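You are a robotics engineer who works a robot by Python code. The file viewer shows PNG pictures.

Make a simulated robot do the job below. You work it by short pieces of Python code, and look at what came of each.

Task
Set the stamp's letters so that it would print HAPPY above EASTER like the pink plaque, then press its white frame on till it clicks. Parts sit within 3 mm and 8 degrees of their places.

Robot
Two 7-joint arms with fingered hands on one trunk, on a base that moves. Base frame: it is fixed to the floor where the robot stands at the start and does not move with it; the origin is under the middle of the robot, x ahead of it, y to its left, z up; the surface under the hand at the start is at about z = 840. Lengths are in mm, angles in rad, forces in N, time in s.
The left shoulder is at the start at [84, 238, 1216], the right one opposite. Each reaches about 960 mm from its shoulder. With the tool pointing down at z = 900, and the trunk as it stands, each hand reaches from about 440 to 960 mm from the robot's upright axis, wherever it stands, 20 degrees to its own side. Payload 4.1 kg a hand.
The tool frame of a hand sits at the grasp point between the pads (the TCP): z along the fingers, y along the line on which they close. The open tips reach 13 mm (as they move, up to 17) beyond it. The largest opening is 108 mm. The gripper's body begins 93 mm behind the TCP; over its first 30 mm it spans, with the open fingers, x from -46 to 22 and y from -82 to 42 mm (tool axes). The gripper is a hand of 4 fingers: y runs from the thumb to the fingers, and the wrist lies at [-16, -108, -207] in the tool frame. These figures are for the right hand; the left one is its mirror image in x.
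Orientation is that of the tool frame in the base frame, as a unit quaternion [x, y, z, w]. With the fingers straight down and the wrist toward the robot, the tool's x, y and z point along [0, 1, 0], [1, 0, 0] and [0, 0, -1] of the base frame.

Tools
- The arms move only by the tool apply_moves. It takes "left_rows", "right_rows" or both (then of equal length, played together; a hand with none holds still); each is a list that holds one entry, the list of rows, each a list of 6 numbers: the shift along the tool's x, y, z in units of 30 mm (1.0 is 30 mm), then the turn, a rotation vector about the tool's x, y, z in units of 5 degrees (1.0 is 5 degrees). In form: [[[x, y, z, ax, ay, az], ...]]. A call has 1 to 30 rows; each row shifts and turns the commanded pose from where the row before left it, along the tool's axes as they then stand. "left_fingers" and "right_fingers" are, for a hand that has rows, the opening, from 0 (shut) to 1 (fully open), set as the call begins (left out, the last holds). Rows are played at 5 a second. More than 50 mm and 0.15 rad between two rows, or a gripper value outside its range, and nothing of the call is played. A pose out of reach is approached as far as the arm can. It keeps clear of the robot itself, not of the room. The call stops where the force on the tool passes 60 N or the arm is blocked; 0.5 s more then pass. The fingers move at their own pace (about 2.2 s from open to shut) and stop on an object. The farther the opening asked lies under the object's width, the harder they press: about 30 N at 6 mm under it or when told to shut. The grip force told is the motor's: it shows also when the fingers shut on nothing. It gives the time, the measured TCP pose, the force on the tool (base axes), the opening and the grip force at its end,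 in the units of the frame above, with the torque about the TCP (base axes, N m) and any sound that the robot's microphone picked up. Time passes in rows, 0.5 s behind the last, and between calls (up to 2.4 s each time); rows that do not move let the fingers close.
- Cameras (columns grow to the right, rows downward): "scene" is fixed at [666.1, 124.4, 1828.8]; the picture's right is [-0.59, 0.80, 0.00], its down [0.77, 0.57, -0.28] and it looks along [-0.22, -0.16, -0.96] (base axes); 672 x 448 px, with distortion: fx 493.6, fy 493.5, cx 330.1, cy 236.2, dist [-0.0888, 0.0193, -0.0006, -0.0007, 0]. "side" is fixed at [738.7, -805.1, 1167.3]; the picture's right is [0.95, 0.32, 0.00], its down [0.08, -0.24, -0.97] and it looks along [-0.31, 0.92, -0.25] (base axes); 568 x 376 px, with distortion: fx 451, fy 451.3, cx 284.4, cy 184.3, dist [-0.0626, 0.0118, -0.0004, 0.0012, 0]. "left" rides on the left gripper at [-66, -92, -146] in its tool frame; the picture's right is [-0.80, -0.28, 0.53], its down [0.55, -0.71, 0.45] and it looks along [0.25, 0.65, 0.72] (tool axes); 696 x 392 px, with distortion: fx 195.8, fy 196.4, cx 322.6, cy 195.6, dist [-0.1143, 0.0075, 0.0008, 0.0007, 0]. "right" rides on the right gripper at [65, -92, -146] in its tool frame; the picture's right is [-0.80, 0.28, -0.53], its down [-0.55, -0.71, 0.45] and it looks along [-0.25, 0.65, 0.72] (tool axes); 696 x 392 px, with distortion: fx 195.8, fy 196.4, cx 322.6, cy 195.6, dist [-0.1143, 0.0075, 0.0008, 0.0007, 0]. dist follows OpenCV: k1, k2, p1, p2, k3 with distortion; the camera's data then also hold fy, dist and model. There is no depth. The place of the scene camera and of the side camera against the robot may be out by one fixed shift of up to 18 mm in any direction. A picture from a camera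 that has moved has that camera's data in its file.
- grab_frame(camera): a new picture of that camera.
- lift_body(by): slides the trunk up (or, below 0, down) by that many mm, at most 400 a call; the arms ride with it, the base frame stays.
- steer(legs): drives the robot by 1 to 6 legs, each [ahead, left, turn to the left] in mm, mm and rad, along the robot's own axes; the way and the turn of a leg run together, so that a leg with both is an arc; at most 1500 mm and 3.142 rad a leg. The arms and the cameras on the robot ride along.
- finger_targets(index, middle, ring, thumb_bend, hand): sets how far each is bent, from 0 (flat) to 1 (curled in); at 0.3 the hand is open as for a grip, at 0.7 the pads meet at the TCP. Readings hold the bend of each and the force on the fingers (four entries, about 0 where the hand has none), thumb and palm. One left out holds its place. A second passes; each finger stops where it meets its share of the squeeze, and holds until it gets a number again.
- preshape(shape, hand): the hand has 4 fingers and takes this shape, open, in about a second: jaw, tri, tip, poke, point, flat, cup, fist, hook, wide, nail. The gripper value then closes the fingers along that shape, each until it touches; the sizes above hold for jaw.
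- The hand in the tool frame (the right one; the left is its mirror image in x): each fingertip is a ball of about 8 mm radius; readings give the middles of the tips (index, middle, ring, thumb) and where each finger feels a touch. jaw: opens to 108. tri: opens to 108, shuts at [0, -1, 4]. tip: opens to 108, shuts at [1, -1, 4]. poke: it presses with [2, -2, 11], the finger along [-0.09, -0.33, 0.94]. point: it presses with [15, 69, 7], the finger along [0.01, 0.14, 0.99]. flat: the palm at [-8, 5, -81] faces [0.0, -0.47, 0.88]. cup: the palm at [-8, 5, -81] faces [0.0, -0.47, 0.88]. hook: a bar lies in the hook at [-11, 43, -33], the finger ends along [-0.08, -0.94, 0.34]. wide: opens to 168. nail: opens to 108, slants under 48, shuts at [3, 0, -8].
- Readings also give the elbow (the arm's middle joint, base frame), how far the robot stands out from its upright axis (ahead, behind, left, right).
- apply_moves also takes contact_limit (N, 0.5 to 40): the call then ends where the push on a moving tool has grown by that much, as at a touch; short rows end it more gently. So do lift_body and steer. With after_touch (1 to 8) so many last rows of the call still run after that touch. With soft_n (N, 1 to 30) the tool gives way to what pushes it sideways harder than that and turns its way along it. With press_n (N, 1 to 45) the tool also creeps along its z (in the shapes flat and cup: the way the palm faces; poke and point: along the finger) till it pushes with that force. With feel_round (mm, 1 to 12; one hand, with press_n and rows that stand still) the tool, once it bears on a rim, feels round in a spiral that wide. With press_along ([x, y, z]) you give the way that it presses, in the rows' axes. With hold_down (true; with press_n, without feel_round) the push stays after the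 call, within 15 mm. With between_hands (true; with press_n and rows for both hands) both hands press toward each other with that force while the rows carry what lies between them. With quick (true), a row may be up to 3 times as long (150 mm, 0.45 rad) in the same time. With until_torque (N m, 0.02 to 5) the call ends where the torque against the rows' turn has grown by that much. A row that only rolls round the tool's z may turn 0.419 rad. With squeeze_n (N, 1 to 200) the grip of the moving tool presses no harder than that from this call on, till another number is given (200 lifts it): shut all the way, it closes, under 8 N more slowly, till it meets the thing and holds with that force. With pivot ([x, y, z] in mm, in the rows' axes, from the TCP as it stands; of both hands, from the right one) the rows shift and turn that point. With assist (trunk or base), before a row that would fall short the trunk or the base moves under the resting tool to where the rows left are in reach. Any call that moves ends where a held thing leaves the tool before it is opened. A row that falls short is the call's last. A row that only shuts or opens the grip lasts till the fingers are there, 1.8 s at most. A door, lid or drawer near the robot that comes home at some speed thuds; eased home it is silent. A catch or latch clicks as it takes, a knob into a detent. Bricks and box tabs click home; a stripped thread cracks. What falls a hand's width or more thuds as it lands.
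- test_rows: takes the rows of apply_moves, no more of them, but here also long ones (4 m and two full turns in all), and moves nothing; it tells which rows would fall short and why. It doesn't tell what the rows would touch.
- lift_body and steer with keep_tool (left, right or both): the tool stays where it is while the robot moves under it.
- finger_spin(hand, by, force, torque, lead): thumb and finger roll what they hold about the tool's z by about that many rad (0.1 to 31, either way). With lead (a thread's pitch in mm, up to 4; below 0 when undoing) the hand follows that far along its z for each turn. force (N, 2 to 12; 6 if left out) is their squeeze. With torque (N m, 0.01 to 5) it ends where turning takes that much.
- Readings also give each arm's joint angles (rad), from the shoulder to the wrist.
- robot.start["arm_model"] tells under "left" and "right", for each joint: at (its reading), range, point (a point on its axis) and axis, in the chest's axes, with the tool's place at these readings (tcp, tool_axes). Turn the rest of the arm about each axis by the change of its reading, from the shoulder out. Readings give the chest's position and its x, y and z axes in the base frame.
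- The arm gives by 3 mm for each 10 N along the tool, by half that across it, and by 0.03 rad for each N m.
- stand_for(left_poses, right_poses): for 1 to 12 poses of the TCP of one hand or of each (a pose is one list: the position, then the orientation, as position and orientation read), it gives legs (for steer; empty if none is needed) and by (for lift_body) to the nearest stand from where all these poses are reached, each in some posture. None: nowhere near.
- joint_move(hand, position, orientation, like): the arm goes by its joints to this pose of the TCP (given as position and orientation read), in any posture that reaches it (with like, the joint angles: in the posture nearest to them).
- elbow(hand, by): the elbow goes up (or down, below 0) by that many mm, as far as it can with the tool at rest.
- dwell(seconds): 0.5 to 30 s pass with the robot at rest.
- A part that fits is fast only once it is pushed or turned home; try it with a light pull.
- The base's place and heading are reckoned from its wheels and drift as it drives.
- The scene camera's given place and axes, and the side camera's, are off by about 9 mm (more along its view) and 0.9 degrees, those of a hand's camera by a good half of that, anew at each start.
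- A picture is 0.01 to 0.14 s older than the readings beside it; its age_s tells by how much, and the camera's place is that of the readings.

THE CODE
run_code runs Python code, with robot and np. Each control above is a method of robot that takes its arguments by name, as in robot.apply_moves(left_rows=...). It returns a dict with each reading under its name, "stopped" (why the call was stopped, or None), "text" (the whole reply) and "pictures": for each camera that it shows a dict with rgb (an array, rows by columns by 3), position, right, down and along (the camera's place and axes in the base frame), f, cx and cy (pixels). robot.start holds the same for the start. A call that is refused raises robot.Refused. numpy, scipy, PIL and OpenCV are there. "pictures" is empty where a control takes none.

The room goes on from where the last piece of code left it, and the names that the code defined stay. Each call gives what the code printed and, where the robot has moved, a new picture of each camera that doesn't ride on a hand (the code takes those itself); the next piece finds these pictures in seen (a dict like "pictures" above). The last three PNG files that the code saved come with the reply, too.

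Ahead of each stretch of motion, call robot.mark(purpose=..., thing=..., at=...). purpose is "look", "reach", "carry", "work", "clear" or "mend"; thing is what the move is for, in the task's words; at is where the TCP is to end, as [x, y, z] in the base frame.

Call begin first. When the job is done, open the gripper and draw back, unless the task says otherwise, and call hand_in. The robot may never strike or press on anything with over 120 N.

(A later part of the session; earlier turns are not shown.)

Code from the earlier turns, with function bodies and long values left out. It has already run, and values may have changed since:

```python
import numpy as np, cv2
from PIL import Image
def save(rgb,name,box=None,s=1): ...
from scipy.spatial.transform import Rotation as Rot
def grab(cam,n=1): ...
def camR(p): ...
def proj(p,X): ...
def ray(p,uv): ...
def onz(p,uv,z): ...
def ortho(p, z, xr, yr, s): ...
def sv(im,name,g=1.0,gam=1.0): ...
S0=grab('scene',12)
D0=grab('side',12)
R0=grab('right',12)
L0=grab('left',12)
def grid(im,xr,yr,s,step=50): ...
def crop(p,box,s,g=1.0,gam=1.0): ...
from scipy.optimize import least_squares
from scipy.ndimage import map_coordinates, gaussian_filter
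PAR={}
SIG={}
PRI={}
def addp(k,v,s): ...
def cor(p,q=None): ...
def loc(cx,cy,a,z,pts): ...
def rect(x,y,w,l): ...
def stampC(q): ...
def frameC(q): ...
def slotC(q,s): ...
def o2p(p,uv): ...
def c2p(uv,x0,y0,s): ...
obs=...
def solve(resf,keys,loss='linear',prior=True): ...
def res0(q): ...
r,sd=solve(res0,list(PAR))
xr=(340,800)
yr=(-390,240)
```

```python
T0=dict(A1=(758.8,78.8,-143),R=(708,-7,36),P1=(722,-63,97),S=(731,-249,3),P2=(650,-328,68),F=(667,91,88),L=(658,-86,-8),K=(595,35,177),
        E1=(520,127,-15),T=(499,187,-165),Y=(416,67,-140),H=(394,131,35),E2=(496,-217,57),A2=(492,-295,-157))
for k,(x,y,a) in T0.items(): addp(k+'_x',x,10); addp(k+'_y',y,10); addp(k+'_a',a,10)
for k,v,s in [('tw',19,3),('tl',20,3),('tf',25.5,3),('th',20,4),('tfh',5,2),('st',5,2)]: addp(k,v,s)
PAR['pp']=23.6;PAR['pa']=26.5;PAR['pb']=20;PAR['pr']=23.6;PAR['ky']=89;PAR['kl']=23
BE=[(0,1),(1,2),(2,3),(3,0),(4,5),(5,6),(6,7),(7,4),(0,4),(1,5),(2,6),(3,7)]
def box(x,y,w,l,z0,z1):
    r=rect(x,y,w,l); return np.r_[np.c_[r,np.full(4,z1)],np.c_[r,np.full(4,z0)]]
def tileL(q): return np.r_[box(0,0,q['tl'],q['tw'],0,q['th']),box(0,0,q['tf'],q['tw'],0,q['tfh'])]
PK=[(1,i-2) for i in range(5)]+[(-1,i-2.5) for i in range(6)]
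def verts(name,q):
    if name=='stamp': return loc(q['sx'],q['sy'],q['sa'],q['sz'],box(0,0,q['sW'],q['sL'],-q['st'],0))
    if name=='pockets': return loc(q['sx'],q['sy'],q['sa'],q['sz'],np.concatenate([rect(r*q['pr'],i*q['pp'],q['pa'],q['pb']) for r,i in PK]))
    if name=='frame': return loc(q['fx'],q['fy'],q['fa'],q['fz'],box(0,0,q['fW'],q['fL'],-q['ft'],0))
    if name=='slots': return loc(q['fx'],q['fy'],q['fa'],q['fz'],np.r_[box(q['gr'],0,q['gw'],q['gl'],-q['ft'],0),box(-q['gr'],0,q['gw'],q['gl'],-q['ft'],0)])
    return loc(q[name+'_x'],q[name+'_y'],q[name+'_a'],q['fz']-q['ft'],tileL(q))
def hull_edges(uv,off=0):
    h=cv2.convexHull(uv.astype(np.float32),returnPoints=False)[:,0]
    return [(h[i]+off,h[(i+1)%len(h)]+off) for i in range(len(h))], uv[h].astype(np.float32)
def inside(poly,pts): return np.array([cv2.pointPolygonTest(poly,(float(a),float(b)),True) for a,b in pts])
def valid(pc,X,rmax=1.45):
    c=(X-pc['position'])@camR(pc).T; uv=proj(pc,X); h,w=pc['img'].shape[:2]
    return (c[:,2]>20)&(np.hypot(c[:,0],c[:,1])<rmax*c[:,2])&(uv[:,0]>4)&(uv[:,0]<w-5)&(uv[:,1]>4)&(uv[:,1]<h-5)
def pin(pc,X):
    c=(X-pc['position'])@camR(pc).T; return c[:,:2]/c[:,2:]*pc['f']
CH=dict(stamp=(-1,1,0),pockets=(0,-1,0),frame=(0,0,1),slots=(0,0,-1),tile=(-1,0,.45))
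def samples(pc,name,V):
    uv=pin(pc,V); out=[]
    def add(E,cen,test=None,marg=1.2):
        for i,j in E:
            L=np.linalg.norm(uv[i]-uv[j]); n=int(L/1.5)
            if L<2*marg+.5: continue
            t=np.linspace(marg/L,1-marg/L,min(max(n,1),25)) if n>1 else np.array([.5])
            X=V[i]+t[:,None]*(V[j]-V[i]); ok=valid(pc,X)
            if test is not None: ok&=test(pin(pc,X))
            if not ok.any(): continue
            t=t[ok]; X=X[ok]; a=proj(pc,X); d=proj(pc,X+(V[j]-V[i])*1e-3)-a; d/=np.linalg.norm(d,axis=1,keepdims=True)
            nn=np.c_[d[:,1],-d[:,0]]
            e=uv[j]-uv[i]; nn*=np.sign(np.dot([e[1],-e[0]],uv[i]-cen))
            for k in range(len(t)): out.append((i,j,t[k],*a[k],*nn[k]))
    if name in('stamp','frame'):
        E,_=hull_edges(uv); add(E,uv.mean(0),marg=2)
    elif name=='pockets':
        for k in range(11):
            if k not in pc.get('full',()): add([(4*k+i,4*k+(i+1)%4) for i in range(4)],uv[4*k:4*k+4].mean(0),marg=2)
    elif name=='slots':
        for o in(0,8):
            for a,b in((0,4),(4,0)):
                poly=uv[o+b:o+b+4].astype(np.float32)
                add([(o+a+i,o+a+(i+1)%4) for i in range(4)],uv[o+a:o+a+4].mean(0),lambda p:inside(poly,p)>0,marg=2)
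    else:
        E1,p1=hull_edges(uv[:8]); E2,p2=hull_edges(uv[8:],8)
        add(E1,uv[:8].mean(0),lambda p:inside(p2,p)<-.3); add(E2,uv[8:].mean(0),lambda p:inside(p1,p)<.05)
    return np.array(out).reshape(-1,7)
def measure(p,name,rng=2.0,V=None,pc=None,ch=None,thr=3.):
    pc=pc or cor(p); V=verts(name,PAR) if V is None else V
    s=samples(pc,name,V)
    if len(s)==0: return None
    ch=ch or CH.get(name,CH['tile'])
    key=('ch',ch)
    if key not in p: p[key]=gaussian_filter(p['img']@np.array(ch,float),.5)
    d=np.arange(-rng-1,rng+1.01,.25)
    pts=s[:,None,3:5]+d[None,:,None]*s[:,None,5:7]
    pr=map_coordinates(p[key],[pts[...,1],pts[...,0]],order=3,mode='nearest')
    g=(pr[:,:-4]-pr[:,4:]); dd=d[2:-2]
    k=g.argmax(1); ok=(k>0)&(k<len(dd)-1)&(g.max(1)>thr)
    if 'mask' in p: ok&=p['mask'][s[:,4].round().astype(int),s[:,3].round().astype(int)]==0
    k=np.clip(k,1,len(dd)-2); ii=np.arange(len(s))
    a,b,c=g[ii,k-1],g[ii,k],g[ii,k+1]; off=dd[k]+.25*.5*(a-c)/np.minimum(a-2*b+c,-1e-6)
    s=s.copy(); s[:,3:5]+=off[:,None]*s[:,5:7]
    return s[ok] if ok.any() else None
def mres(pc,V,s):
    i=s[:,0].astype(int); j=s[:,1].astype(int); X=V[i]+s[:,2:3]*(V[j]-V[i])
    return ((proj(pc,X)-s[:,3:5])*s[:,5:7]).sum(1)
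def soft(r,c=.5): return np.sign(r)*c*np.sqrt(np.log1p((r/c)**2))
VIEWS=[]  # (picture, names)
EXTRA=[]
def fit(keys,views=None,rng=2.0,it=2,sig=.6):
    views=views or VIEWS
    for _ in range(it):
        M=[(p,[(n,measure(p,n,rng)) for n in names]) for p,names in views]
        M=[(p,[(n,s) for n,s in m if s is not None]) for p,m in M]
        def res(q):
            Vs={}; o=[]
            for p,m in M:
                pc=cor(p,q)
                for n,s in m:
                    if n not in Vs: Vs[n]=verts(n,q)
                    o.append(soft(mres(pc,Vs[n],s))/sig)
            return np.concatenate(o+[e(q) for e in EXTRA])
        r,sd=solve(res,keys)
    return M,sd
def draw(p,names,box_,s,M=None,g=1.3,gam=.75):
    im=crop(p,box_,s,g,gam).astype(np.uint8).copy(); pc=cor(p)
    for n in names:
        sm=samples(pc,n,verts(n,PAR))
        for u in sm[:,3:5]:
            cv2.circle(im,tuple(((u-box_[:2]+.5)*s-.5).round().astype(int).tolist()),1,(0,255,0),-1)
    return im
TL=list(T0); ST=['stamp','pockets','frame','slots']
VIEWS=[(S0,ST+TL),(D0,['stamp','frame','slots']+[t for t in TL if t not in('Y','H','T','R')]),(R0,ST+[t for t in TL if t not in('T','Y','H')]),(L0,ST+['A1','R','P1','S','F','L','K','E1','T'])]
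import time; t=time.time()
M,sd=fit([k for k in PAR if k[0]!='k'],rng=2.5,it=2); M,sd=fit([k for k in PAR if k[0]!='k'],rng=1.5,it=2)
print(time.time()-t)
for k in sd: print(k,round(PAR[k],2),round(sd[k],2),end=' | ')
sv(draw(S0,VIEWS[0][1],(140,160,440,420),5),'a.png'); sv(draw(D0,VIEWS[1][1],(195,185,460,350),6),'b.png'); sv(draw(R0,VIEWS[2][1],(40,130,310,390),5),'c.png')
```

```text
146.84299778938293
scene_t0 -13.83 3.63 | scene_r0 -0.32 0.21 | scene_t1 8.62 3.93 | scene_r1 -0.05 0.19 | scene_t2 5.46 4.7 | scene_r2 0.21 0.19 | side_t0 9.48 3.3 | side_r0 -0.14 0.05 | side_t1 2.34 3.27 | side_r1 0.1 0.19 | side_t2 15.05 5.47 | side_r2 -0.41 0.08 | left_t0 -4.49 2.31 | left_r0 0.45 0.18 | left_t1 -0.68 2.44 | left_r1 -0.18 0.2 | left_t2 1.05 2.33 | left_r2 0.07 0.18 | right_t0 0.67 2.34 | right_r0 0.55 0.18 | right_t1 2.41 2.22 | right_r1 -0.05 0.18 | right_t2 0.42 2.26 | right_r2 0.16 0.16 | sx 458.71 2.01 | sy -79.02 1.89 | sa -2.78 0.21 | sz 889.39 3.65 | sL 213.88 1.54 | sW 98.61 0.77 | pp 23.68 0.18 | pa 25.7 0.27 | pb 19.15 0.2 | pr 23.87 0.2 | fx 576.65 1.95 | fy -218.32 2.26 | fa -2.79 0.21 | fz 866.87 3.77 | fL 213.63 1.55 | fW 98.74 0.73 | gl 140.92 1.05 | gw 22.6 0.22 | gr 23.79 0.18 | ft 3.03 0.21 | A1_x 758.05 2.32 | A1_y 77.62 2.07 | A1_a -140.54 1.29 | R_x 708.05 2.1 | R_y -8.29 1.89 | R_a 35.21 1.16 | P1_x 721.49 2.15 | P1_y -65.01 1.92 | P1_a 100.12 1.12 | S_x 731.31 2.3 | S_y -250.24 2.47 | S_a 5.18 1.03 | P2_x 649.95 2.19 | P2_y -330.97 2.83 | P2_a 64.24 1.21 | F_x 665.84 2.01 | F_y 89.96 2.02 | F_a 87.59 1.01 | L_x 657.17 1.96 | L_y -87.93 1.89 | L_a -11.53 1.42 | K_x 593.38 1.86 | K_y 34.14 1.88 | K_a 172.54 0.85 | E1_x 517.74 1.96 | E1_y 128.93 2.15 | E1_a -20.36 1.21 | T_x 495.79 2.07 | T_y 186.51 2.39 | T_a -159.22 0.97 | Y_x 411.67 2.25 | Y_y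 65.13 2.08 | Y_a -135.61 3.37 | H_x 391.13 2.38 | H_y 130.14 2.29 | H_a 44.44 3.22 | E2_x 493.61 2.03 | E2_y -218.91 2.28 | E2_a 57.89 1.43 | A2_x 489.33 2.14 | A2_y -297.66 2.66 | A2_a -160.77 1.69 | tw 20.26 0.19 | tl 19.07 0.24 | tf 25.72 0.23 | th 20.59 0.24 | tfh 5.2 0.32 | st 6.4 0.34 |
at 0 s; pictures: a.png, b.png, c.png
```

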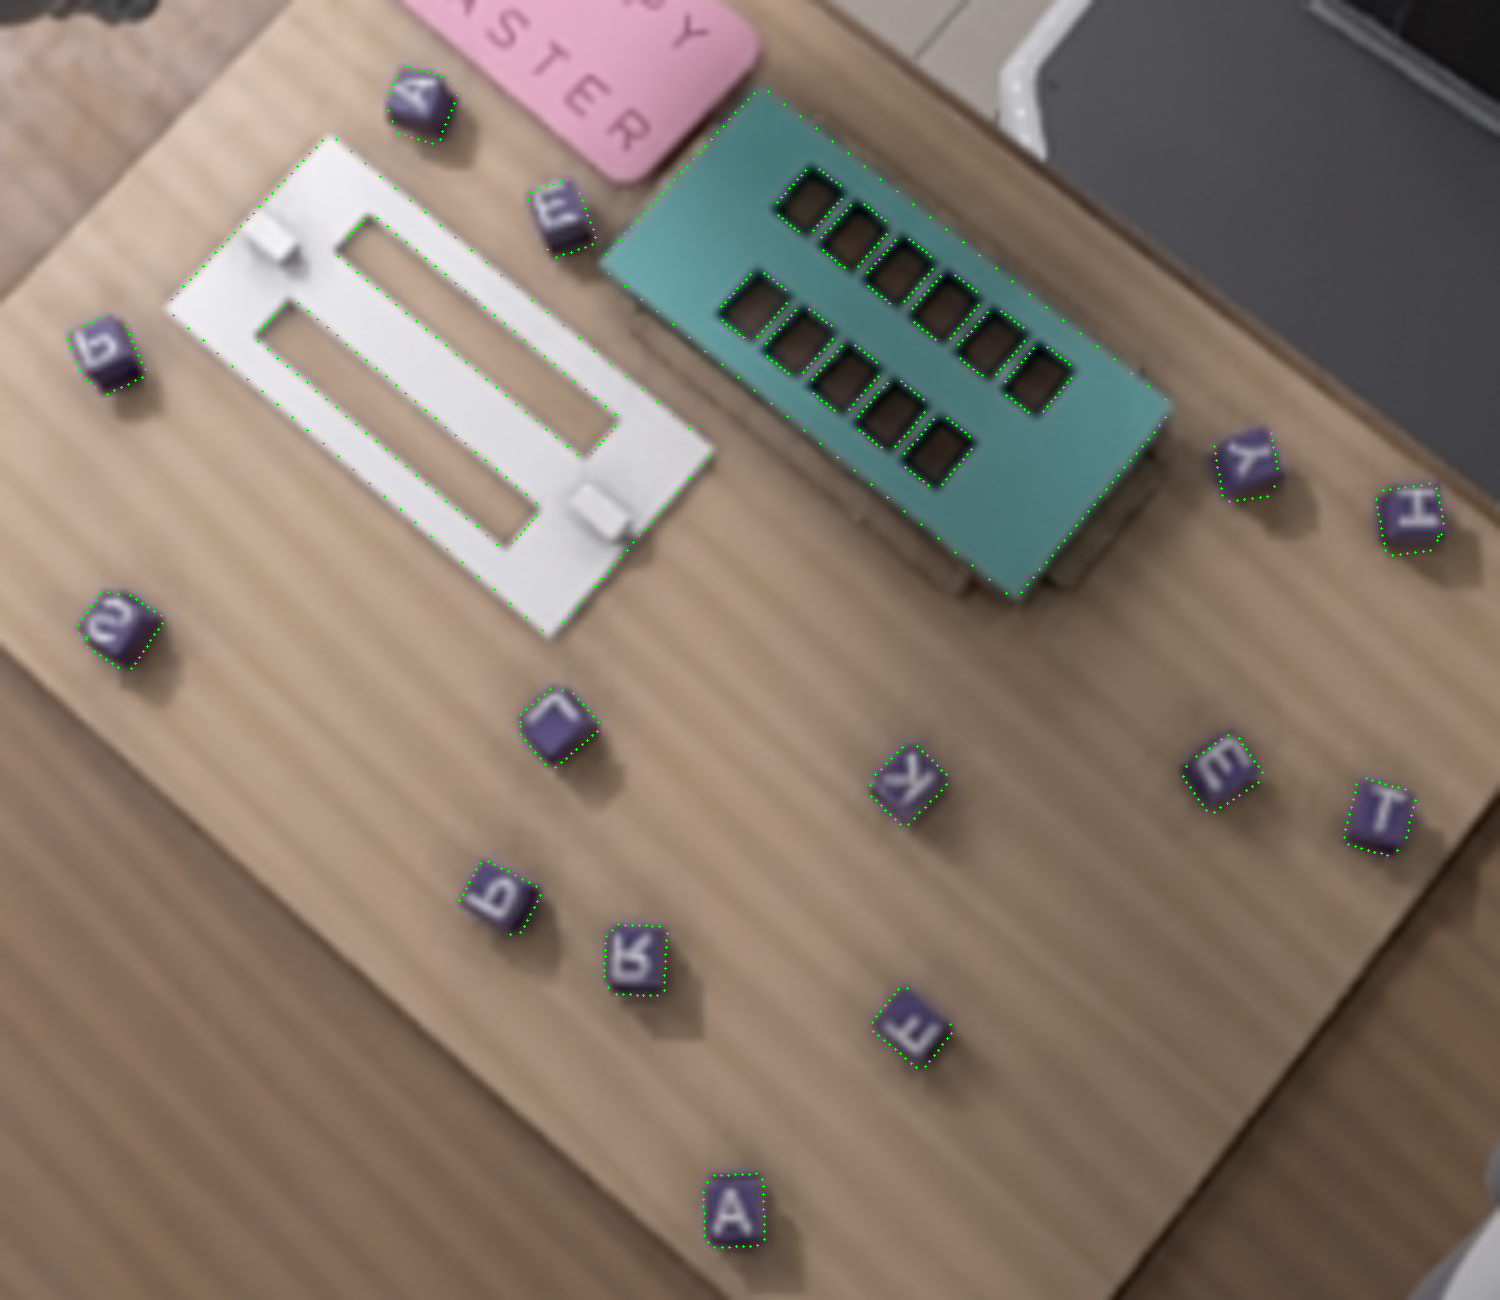

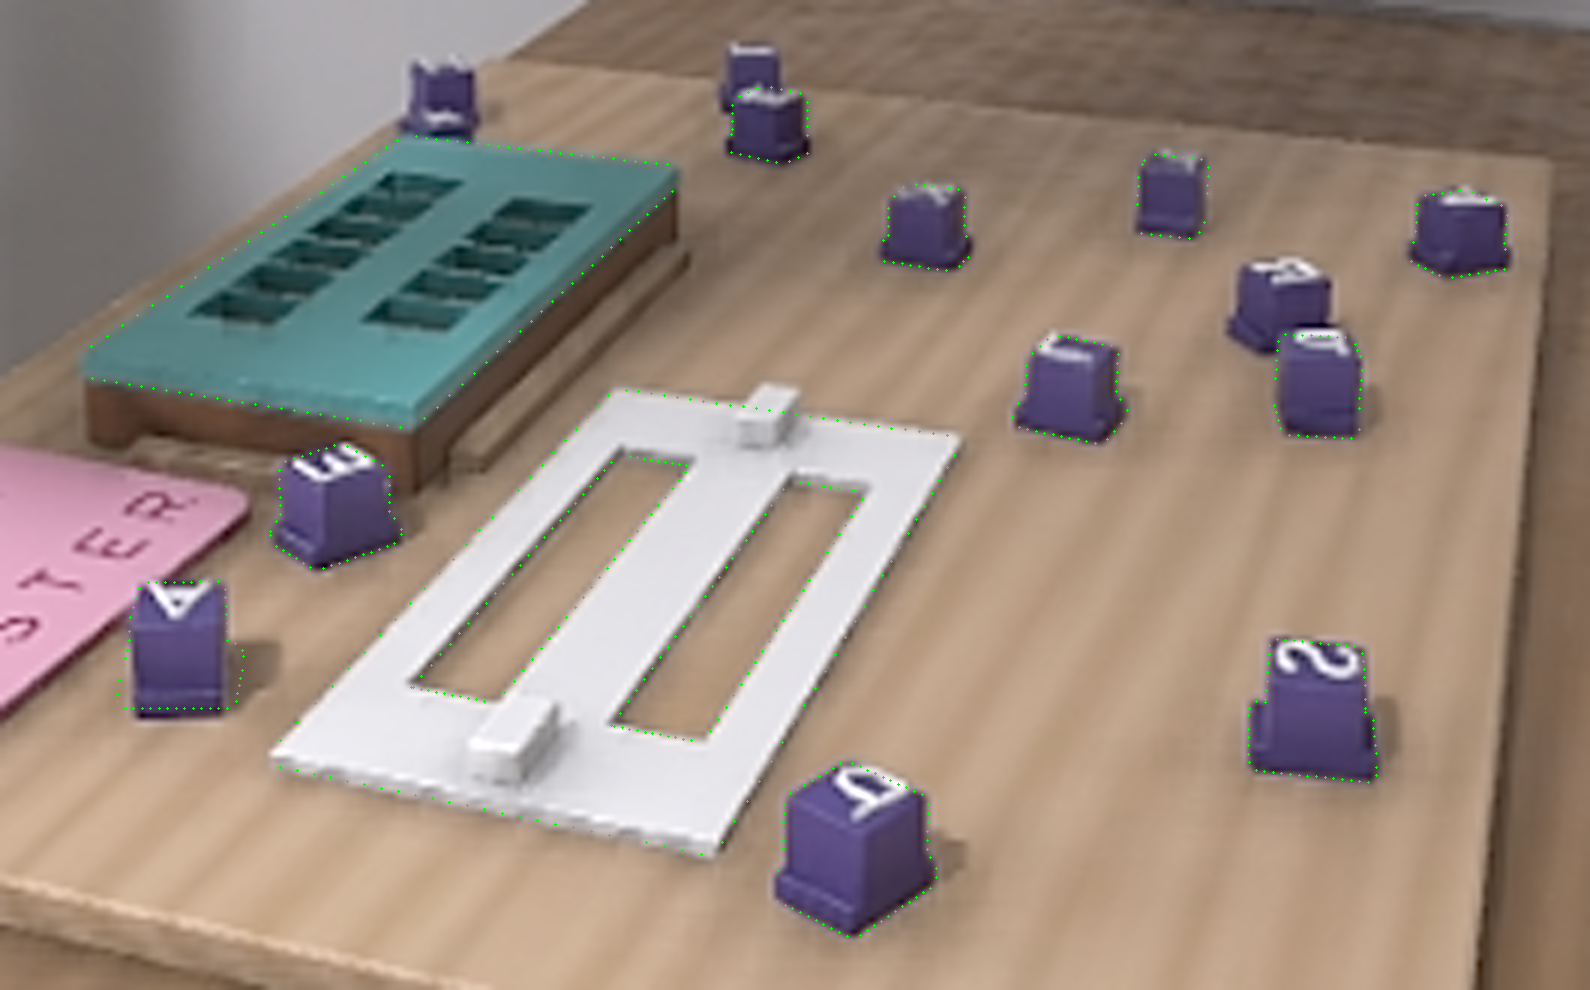

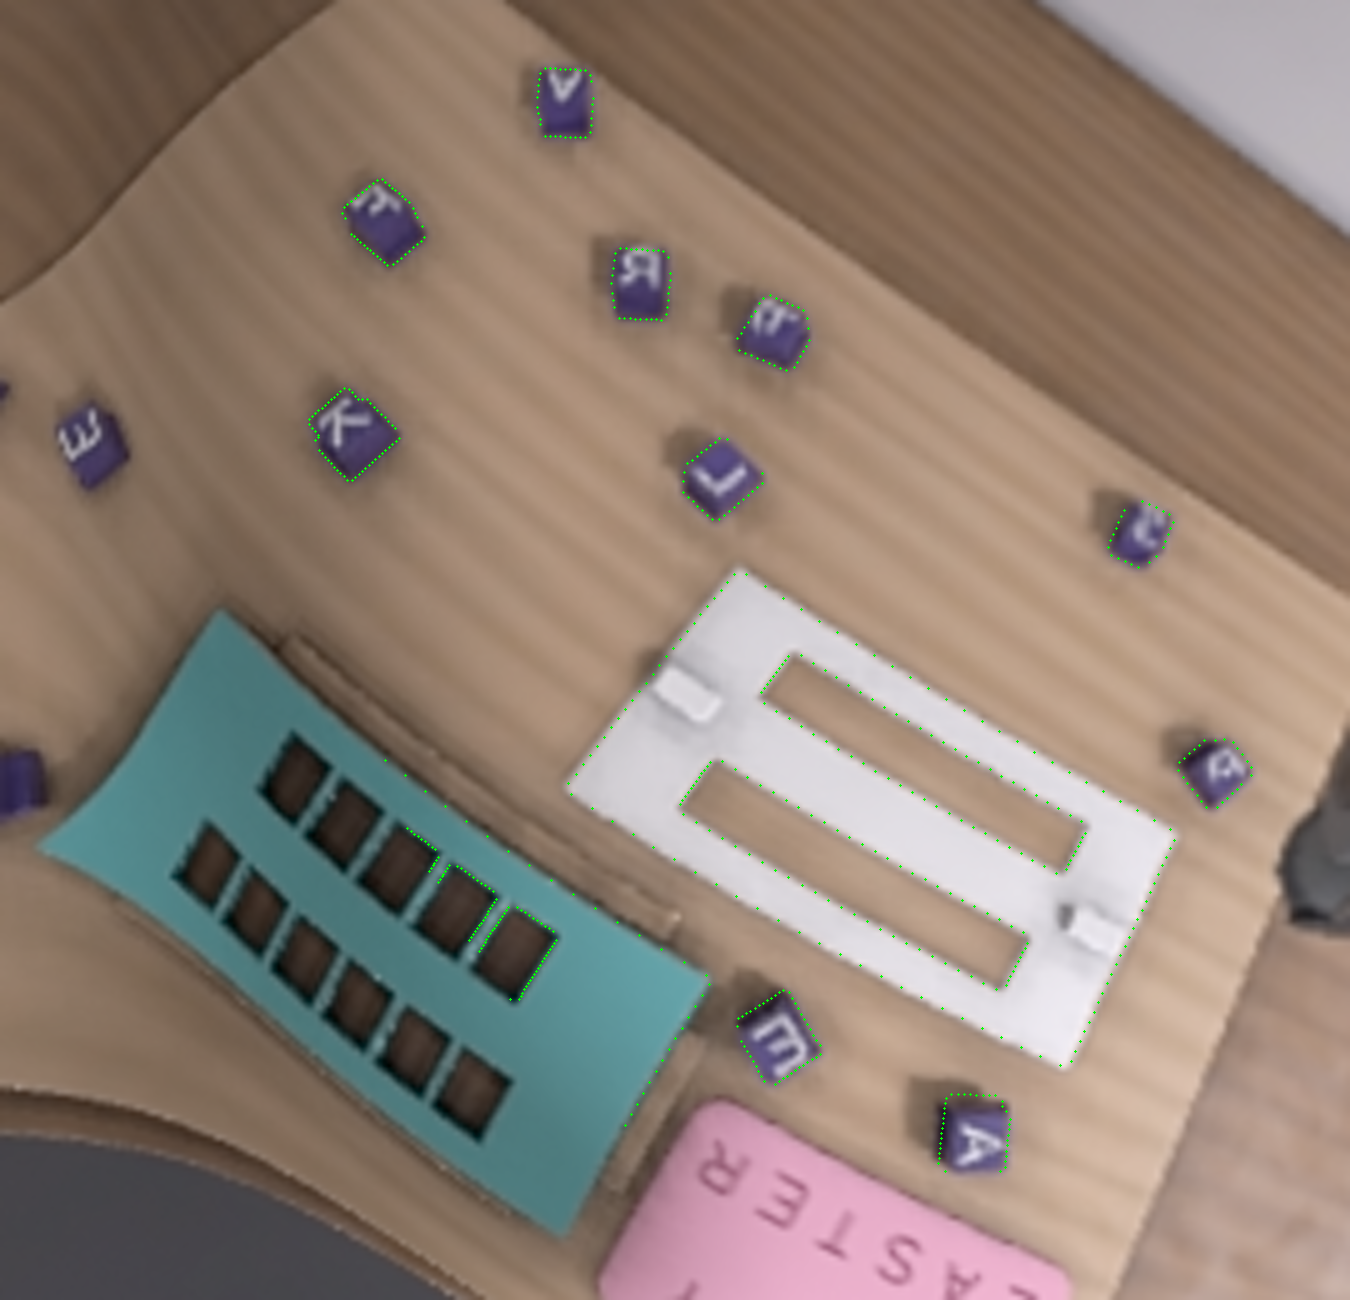

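```python
PAR['A2_a']=PRI['A2_a']=-68.
def valid(pc,X,rmax=2.4):
    c=(X-pc['position'])@camR(pc).T; uv=proj(pc,X); h,w=pc['img'].shape[:2]
    return (c[:,2]>20)&(np.hypot(c[:,0],c[:,1])<rmax*c[:,2])&(uv[:,0]>4)&(uv[:,0]<w-5)&(uv[:,1]>4)&(uv[:,1]<h-5)
class Rec(dict):
    def __getitem__(s,k): s.used.add(k); return dict.__getitem__(s,k)
def deps(fn):
    r=Rec(PAR); r.used=set(); fn(r); return r.used
def fit(keys,views=None,rng=1.5,it=2,sig=.6,gn=4,extra=None):
    views=views or VIEWS; ki={k:i for i,k in enumerate(keys)}; N=len(keys)
    extra=EXTRA if extra is None else extra
    for _ in range(it):
        M=[(p,[(n,measure(p,n,rng)) for n in names]) for p,names in views]
        M=[(p,[(n,s) for n,s in m if s is not None]) for p,m in M]
        for g in range(gn):
            H=np.diag([1/SIG[k]**2 for k in keys]); b=np.array([(PAR[k]-PRI[k])/SIG[k]**2 for k in keys]); Vs={}
            for p,m in M:
                pc=cor(p); ck=[k for k in deps(lambda q:cor(p,q)) if k in ki]
                pcs=[cor(p,{**PAR,k:PAR[k]+.01}) for k in ck]
                for n,s in m:
                    if n not in Vs:
                        ok_=[k for k in deps(lambda q:verts(n,q)) if k in ki]
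                        Vs[n]=(verts(n,PAR),ok_,[verts(n,{**PAR,k:PAR[k]+.01}) for k in ok_])
                    V,ok_,Vd=Vs[n]; r=mres(pc,V,s)
                    cols=[mres(c,V,s) for c in pcs]+[mres(pc,v,s) for v in Vd]
                    if not cols: continue
                    J=(np.array(cols).T-r[:,None])/.01; w=p.get('w',1)/(1+(r/.5)**2)/sig**2
                    ix=[ki[k] for k in ck+ok_]; A=np.zeros((len(ix),N)); A[np.arange(len(ix)),ix]=1
                    H+=A.T@(J.T@(J*w[:,None]))@A; b+=A.T@(J.T@(w*r))
            for e in extra:
                ek=[k for k in deps(e) if k in ki]
                if not ek: continue
                r=np.atleast_1d(e(PAR)); J=np.array([(np.atleast_1d(e({**PAR,k:PAR[k]+.01}))-r)/.01 for k in ek]).T
                ix=[ki[k] for k in ek]; H[np.ix_(ix,ix)]+=J.T@J; b[ix]+=J.T@r
            dx=-np.linalg.solve(H,b)
            for k,d in zip(keys,dx): PAR[k]+=float(d)
    return M,dict(zip(keys,np.sqrt(np.diag(np.linalg.inv(H)))))
def show(sd):
    for k in sd: print(k,round(PAR[k],2),'±',round(sd[k],2),end=' | ')
    print()
t=time.time()
VIEWS[2]=(R0,ST+[t_ for t_ in TL if t_ not in('H',)])
KEYS=[k for k in PAR if k[0]!='k']
M,sd=fit(KEYS,rng=2,it=3); show(sd); print(time.time()-t)
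# hand camera: where the finger tips should be
def tool(r,h): return np.array(r[h+'_position'],float),Rot.from_quat(r[h+'_orientation']).as_matrix()
def drawtips(p,r,h,box_,s):
    im=crop(p,box_,s,1.5,.7).astype(np.uint8).copy(); pc=cor(p); c,R=tool(r,h)
    for tp in r[h+'_fingertips']:
        X=c+R@np.array(tp); v=X-pc['position']; v/=np.linalg.norm(v); a=np.cross(v,[0,1,0.3]); a/=np.linalg.norm(a); b=np.cross(v,a)
        th=np.linspace(0,2*np.pi,30)[:,None]
        for u in proj(pc,X+8*(np.cos(th)*a+np.sin(th)*b)):
            cv2.circle(im,tuple(((u-box_[:2]+.5)*s-.5).round().astype(int).tolist()),1,(0,255,0),-1)
    return im
sv(np.hstack([drawtips(R0,robot.start,'right',(280,130,400,330),6),drawtips(L0,robot.start,'left',(240,130,360,330),6)]),'a.png')
```

```text
scene_t0 -13.98 ± 3.2 | scene_r0 -0.5 ± 0.18 | scene_t1 11.37 ± 3.55 | scene_r1 -0.12 ± 0.16 | scene_t2 5.52 ± 4.66 | scene_r2 0.16 ± 0.19 | side_t0 8.23 ± 3.25 | side_r0 -0.13 ± 0.04 | side_t1 2.29 ± 3.21 | side_r1 0.06 ± 0.19 | side_t2 16.13 ± 5.41 | side_r2 -0.4 ± 0.07 | left_t0 -4.0 ± 2.24 | left_r0 0.45 ± 0.14 | left_t1 -0.06 ± 2.37 | left_r1 -0.14 ± 0.13 | left_t2 1.01 ± 2.29 | left_r2 0.03 ± 0.15 | right_t0 2.1 ± 2.25 | right_r0 0.8 ± 0.14 | right_t1 1.21 ± 2.13 | right_r1 0.25 ± 0.13 | right_t2 1.38 ± 2.19 | right_r2 0.14 ± 0.15 | sx 457.72 ± 1.98 | sy -78.44 ± 1.86 | sa -2.85 ± 0.2 | sz 888.95 ± 3.59 | sL 214.31 ± 1.52 | sW 98.94 ± 0.73 | pp 23.63 ± 0.17 | pa 26.02 ± 0.22 | pb 19.35 ± 0.16 | pr 23.83 ± 0.18 | fx 575.69 ± 1.91 | fy -217.8 ± 2.24 | fa -2.85 ± 0.2 | fz 866.71 ± 3.71 | fL 213.51 ± 1.52 | fW 98.86 ± 0.72 | gl 141.21 ± 1.04 | gw 22.6 ± 0.22 | gr 23.8 ± 0.18 | ft 3.04 ± 0.19 | A1_x 757.23 ± 2.26 | A1_y 77.98 ± 2.04 | A1_a -140.75 ± 1.23 | R_x 707.18 ± 2.05 | R_y -7.72 ± 1.86 | R_a 35.23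 ± 1.12 | P1_x 720.59 ± 2.1 | P1_y -64.52 ± 1.89 | P1_a 100.14 ± 1.06 | S_x 730.21 ± 2.25 | S_y -249.81 ± 2.45 | S_a 5.27 ± 0.83 | P2_x 648.84 ± 2.14 | P2_y -330.39 ± 2.8 | P2_a 63.97 ± 1.17 | F_x 665.1 ± 1.97 | F_y 90.42 ± 2.0 | F_a 87.5 ± 0.98 | L_x 656.25 ± 1.91 | L_y -87.37 ± 1.87 | L_a -10.47 ± 1.0 | K_x 592.66 ± 1.82 | K_y 34.65 ± 1.84 | K_a 172.49 ± 0.81 | E1_x 516.75 ± 1.92 | E1_y 127.76 ± 2.1 | E1_a -19.29 ± 0.72 | T_x 495.52 ± 2.03 | T_y 186.88 ± 2.35 | T_a -159.27 ± 0.93 | Y_x 410.74 ± 2.22 | Y_y 65.42 ± 2.05 | Y_a -135.54 ± 3.08 | H_x 390.98 ± 2.34 | H_y 131.41 ± 2.25 | H_a 45.28 ± 3.07 | E2_x 492.64 ± 2.0 | E2_y -218.42 ± 2.26 | E2_a 57.75 ± 1.34 | A2_x 488.92 ± 2.1 | A2_y -297.94 ± 2.63 | A2_a -67.11 ± 0.95 | tw 20.14 ± 0.17 | tl 19.19 ± 0.21 | tf 25.69 ± 0.21 | th 20.4 ± 0.22 | tfh 5.17 ± 0.27 | st 6.1 ± 0.32 | 
5.3796961307525635
at 0 s; pictures: a.png
```

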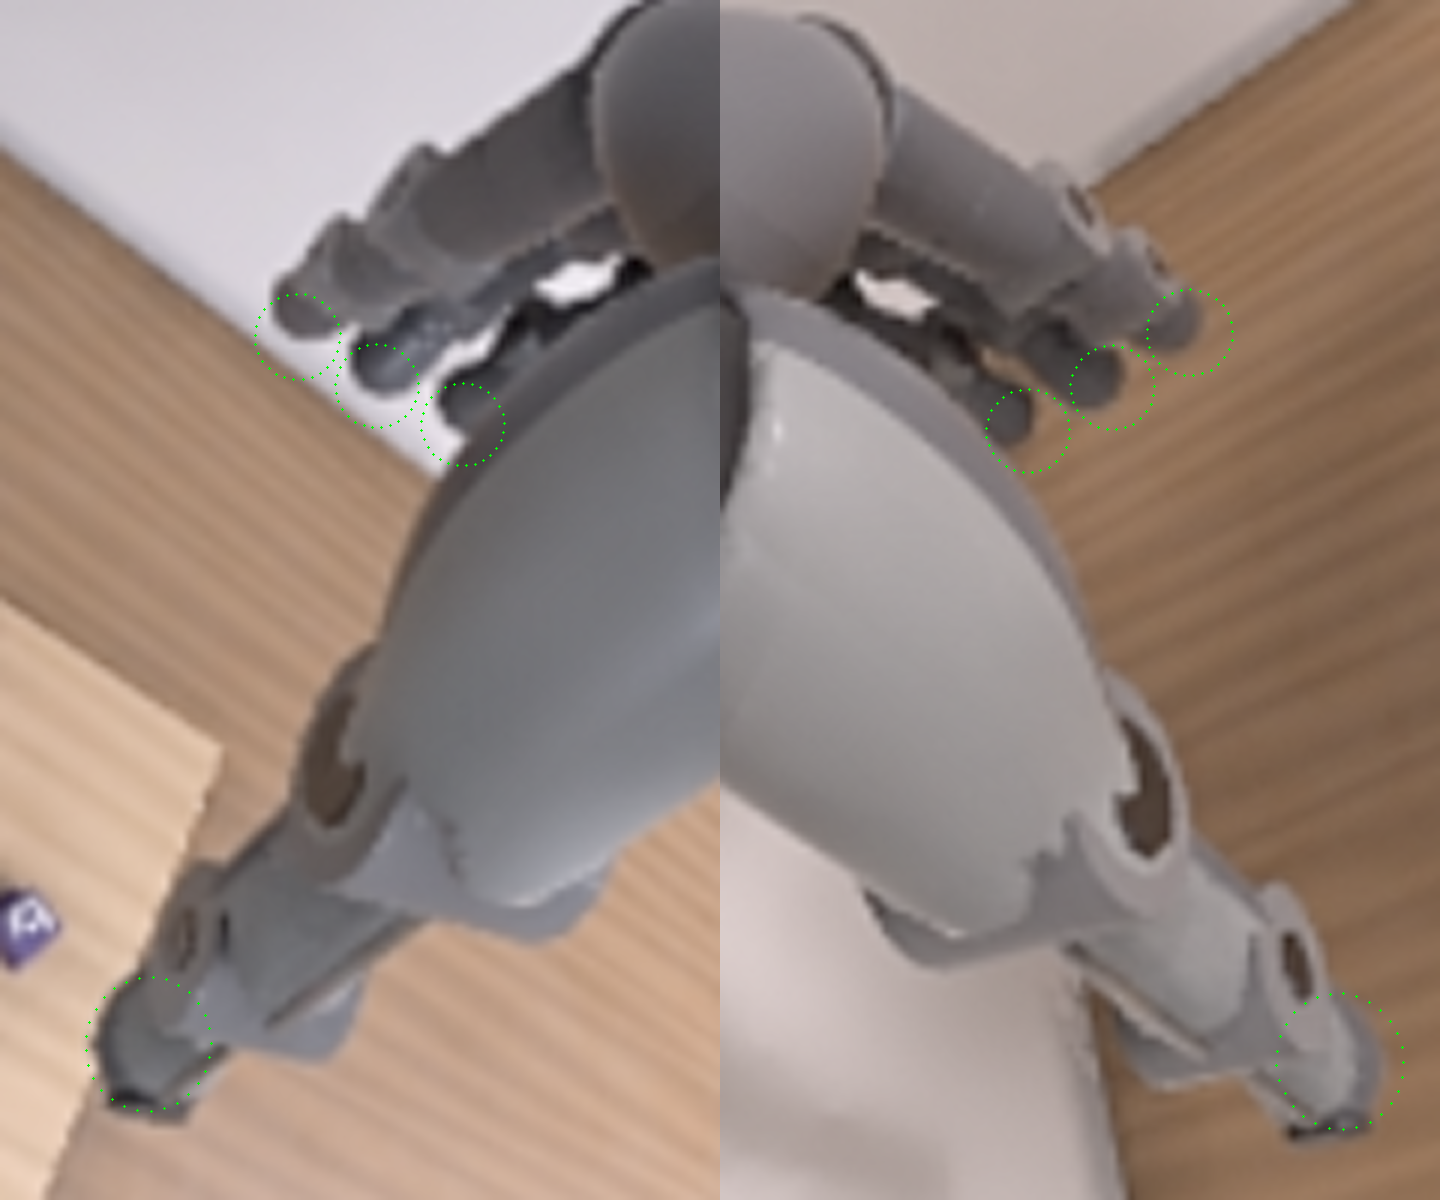

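```python
AM=robot.start['arm_model']; LAST=robot.start
def Rdown(yaw,roll=0,pitch=0):
    return Rot.from_euler('z',yaw,degrees=True).as_matrix()@np.array([[0,1,0],[1,0,0],[0,0,-1.]])@Rot.from_euler('yx',[roll,pitch],degrees=True).as_matrix()
def rod(a,t):
    K=np.array([[0,-a[2],a[1]],[a[2],0,-a[0]],[-a[1],a[0],0]]); return np.eye(3)+np.sin(t)*K+(1-np.cos(t))*K@K
def fk(h,q,chest):
    m=AM[h]; R=np.eye(3); t=np.zeros(3); pts=[];axs=[]
    for i in range(7):
        a=np.array(m['axis'][i]); a/=np.linalg.norm(a); p=np.array(m['point'][i])
        pts.append(R@p+t+chest); axs.append(R@a)
        Ri=rod(a,q[i]-m['at'][i]); t=t+R@(p-Ri@p); R=R@Ri
    return R@np.array(m['tcp'])+t+chest,R@np.array(m['tool_axes']).T,np.array(pts),np.array(axs)
CH0=np.array(LAST['chest position'])
for h in('left','right'):
    c,R,pts,_=fk(h,LAST[h+'_joint angles'],CH0); print(c,LAST[h+'_position'],pts[3],np.round(R,3).tolist())
def ik(h,pos,Rt,q0,chest,n=60,marg=.05):
    q=np.array(q0,float); rg=np.array(AM[h]['range']); lo,hi=rg[:,0]+marg,rg[:,1]-marg
    for _ in range(n):
        c,R,pts,axs=fk(h,q,chest); e=np.r_[(pos-c)/300,Rot.from_matrix(Rt@R.T).as_rotvec()]
        if np.linalg.norm(e)<1e-3: break
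        J=np.r_[np.cross(axs,c-pts).T/300,axs.T]; free=np.ones(7)
        for k in range(3):
            Jf=J*free; d=Jf.T@np.linalg.solve(Jf@Jf.T+1e-3*np.eye(6),e)
            bad=((q<=lo+1e-6)&(d<0))|((q>=hi-1e-6)&(d>0))
            if not bad.any(): break
            free[bad]=0
        d*=min(1,.3/max(abs(d).max(),1e-9)); q=np.clip(q+d,lo,hi)
    return q,np.linalg.norm(e)
def rows_to(c,R,ways,step=45.,ang=.14):
    rows=[]
    for c1,R1 in ways:
        c1=np.array(c1,float); rv=Rot.from_matrix(R.T@R1).as_rotvec()
        n=max(1,int(np.ceil(max(np.linalg.norm(c1-c)/step,np.linalg.norm(rv)/ang))))
        d=(c1-c)/n
        for i in range(n):
            rows.append(list(R.T@d/30)+list(np.degrees(rv/n)/5)); R=R@Rot.from_rotvec(rv/n).as_matrix()
        c=c1
    return [[float(v) for v in r] for r in rows]
c,R=tool(LAST,'left')
r=robot.test_rows(left_rows=[rows_to(c,R,[((433,-20,900),Rdown(0))],step=100,ang=.3)]); print(r['text']); print(r.keys())
c,R=tool(LAST,'right')
r=robot.test_rows(right_rows=[rows_to(c,R,[((433,-130,900),Rdown(0))],step=100,ang=.3)]); print(r['text'])
```

```text
[ 628.80878086  267.36852446 1060.09642368] [633.5, 266.5, 1053.7] [351.92500652 391.87799825 989.19732187] [[0.001, 1.0, 0.008], [1.0, -0.001, -0.0], [-0.0, 0.008, -1.0]]
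[ 627.95373453 -249.79507308 1176.90697499] [633.9, -249.9, 1170.3] [ 347.68165035 -519.09915504 1251.47016442] [[0.001, 1.0, 0.008], [1.0, -0.001, 0.0], [0.0, 0.008, -1.0]]
every row is in reach
left fingertips at the last pose, as now bent (base frame): [[493.0, -27.0, 897.0], [494.0, -8.0, 897.0], [494.0, 10.0, 901.0], [371.0, -11.0, 899.0]]
dict_keys(['stopped', 'text', 'every row is in reach', 'left fingertips at the last pose, as now bent (base frame)', 'pictures'])
every row is in reach
right fingertips at the last pose, as now bent (base frame): [[493.0, -120.0, 897.0], [494.0, -139.0, 897.0], [494.0, -157.0, 901.0], [371.0, -136.0, 899.0]]
at 0 s; pictures: scene, side
```

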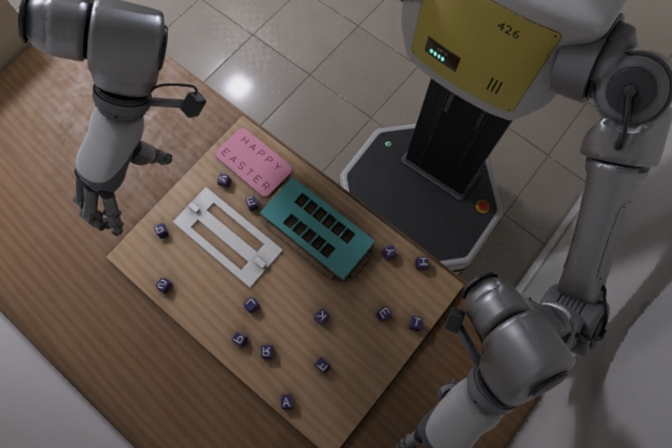

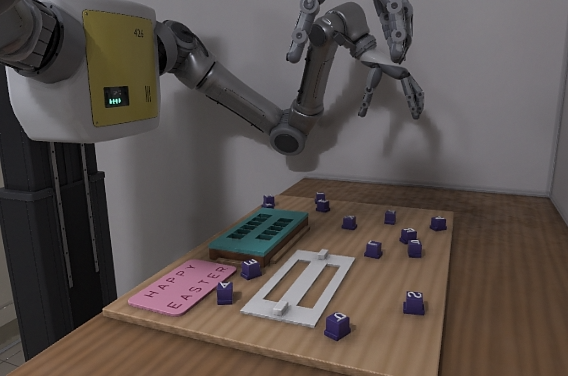

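```python
SLOT=dict(H=(1,-2),A_h=(1,-1),P_1=(1,0),P_2=(1,1),Y=(1,2),E_1=(-1,-2.5),A_e=(-1,-1.5),S=(-1,-.5),T=(-1,.5),E_2=(-1,1.5),R=(-1,2.5))
def pocket(s,q=PAR):
    r,i=SLOT[s]; return loc(q['sx'],q['sy'],q['sa'],q['sz'],[r*q['pr'],i*q['pp']])
def yawof(R): return np.degrees(np.arctan2(R[1,1],R[0,1]))
def test(h,ways,y0=None):
    c,R=tool(LAST,h); y=yawof(R) if y0 is None else y0; W=[]; pc=c
    for p_,yw in ways:
        n=int(np.ceil(max(abs(yw-y)/60,1e-3)))
        for k in range(1,n+1): W.append((pc+(np.array(p_)-pc)*k/n,Rdown(y+(yw-y)*k/n)))
        pc=np.array(p_,float); y=yw
    rows=rows_to(c,R,W,step=1000,ang=2)
    r=robot.test_rows(**{h+'_rows':[rows]})
    return len(rows),r['text'].split('fingertips at')[0].replace('\n',' / ')
for h,t_,s_,py,yy in [('left','A1','A_h',-141,-3),('left','T','T',-159,-3),('left','Y','Y',-135,-3),('left','H','H',45,-3),('left','H','H',-135,-3),('left','E1','E_2',-19,-3),('left','R','R',35,-3),
   ('right','R','R',35,-3),('right','P1','P_2',100,-3),('right','P2','P_1',64,-3),('right','S','S',5,-3),('right','E2','E_1',58,-3),('right','A2','A_e',-67,-3),('right','A2','A_e',113,177),('right','A2','A_e',23,87)]:
    a=np.array([PAR[t_+'_x'],PAR[t_+'_y'],878]); b=pocket(s_)+[0,0,9]; u=np.array([0,0,60])
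    print(h,t_,py,yy,test(h,[(a+u,py),(a,py),(a+u,py),(b+u,yy),(b,yy)]))
```

```text
left A1 -141 -3 (9, 'left hand would fall short: row 3, 4, 5, 6 (row 3: the arm is stretched; short by 30.0 mm and 0.279 rad; another posture of the arm reaches the last pose; with assist the robot looks for a place from which the rows are in reach) / left ')
left T -159 -3 (9, 'every row is in reach / left ')
left Y -135 -3 (9, 'every row is in reach / left ')
left H 45 -3 (5, 'left hand would fall short: row 1, 2, 3, 4 (row 1: joint 4, 6 at its end (1 is at the shoulder); short by 160.0 mm and 0.419 rad; another posture of the arm reaches the last pose; with assist the robot looks for a place from which the rows are in reach) / left ')
left H -135 -3 (9, 'every row is in reach / left ')
left E1 -19 -3 (5, 'every row is in reach / left ')
left R 35 -3 (5, 'every row is in reach / left ')
right R 35 -3 (5, 'every row is in reach / right ')
right P1 100 -3 (7, 'right hand would fall short: row 1, 2, 3, 4, 5 (row 1: joint 7 at its end (1 is at the shoulder); short by 46.0 mm and 0.262 rad; another posture of the arm reaches the last pose; with assist the robot looks for a place from which the rows are in reach) / right ')
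right P2 64 -3 (7, 'right hand would fall short: row 1, 2, 3, 4, 5 (row 1: joint 7 at its end (1 is at the shoulder); short by 18.0 mm and 0.087 rad; another posture of the arm reaches the last pose; with assist the robot looks for a place from which the rows are in reach) / right ')
right S 5 -3 (5, 'every row is in reach / right ')
right E2 58 -3 (6, 'right hand would fall short: row 1, 2 (row 1: joint 7 at its end (1 is at the shoulder); short by 58.0 mm and 0.244 rad; another posture of the arm reaches the last pose; with assist the robot looks for a place from which the rows are in reach) / right ')
right A2 -67 -3 (7, 'every row is in reach / right ')
right A2 113 177 (7, 'right hand would fall short: row 1, 2, 3, 4, 5, 6, 7 (row 1: joint 7 at its end (1 is at the shoulder); short by 58.0 mm and 0.401 rad; another posture of the arm reaches the last pose; with assist the robot looks for a place from which the rows are in reach) / right ')
right A2 23 87 (6, 'every row is in reach / right ')
at 0 s; pictures: scene, side
```

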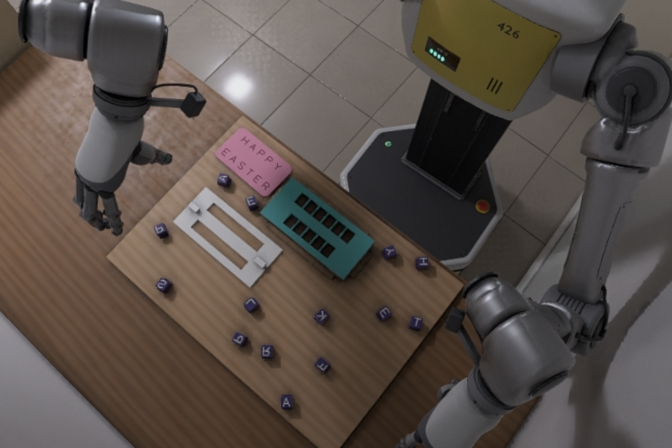

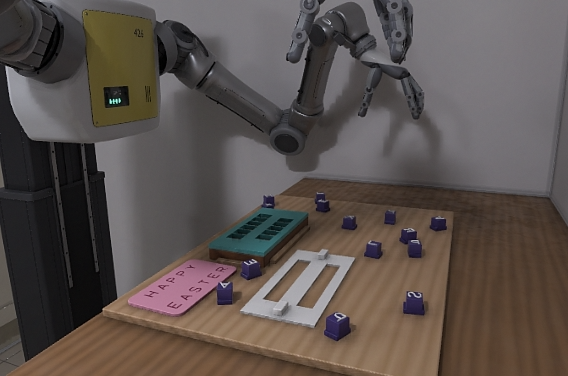

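```python
def tt(h,t_,s_,py,yy,mir=False):
    a=np.array([PAR[t_+'_x'],PAR[t_+'_y'],878]); b=pocket(s_)+[0,0,12]; u=np.array([0,0,50])
    if mir: a[1]*=-1; b[1]*=-1; py=-py; yy=-yy
    print(h,'mir' if mir else '',t_,s_,py,yy,test(h,[(a+u,py),(a,py),(a+u,py),(b+u,yy),(b,yy)]))
for a in [('P1','P_2',100,-3),('P2','P_1',64,-3),('S','S',5,-3),('E2','E_1',58,-3),('A2','A_e',-67,-3),('A2','A_e',113,177),('A1','A_h',39,177),('A1','A_e',39,177),('A1','A_h',-51,87),('R','R',35,-3)]: tt('left',*a,mir=True)
for a in [('P1','P_2',-80,-183),('P1','P_2',10,-93),('A1','A_h',-51,87),('A1','A_h',39,177)]: tt('left',*a)
for a in [('P1','P_2',10,-93),('P2','P_1',-26,-93),('E2','E_1',-32,-93),('A1','A_h',-51,87),('A1','A_e',-51,87),('A1','A_h',39,177)]: tt('right',*a)
```

```text
left mir P1 P_2 -100 3 (7, 'every row is in reach / left ')
left mir P2 P_1 -64 3 (7, 'every row is in reach / left ')
left mir S S -5 3 (5, 'left hand would fall short: row 4, 5 (row 4: joint 4, 6 at its end (1 is at the shoulder); short by 57.0 mm and 0.017 rad; another posture of the arm reaches the last pose; with assist the robot looks for a place from which the rows are in reach) / left ')
left mir E2 E_1 -58 3 (6, 'left hand would fall short: row 5, 6 (row 5: joint 3, 4 at its end (1 is at the shoulder); short by 50.0 mm and 0.506 rad; another posture of the arm reaches the last pose; with assist the robot looks for a place from which the rows are in reach) / left ')
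left mir A2 A_e 67 3 (7, 'left hand would fall short: row 5, 6, 7 (row 5: joint 4, 6 at its end (1 is at the shoulder); short by 74.0 mm and 0.419 rad; another posture of the arm reaches the last pose; with assist the robot looks for a place from which the rows are in reach) / left ')
left mir A2 A_e -113 -177 (7, 'every row is in reach / left ')
left mir A1 A_h -39 -177 (7, 'every row is in reach / left ')
left mir A1 A_e -39 -177 (7, 'every row is in reach / left ')
left mir A1 A_h 51 -87 (7, 'every row is in reach / left ')
left mir R R -35 3 (5, 'left hand would fall short: row 4 (row 4: joint 4, 6 at its end (1 is at the shoulder); short by 9.0 mm and 0.017 rad; another posture of the arm reaches the last pose; with assist the robot looks for a place from which the rows are in reach) / left ')
left  P1 P_2 -80 -183 (7, 'every row is in reach / left ')
left  P1 P_2 10 -93 (6, 'every row is in reach / left ')
left  A1 A_h -51 87 (7, 'left hand would fall short: row 6, 7 (row 6: joint 6, 7 at its end (1 is at the shoulder); short by 53.0 mm and 0.367 rad; another posture of the arm reaches the last pose; with assist the robot looks for a place from which the rows are in reach) / left ')
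left  A1 A_h 39 177 (7, "left hand would fall short: row 5, 6, 7 (row 5: the arm would meet the robot's body; short by 31.0 mm and 0.227 rad; another posture of the arm reaches the last pose; with assist the robot looks for a place from which the rows are in reach) / left ")
right  P1 P_2 10 -93 (6, 'every row is in reach / right ')
right  P2 P_1 -26 -93 (6, 'every row is in reach / right ')
right  E2 E_1 -32 -93 (6, 'every row is in reach / right ')
right  A1 A_h -51 87 (7, 'every row is in reach / right ')
right  A1 A_e -51 87 (7, 'every row is in reach / right ')
right  A1 A_h 39 177 (7, 'right hand would fall short: row 2, 4, 5, 6, 7 (row 2: joint 7 at its end (1 is at the shoulder); short by 15.0 mm and 0.0 rad; another posture of the arm reaches the last pose; with assist the robot looks for a place from which the rows are in reach) / right ')
at 0 s; pictures: scene, side
```

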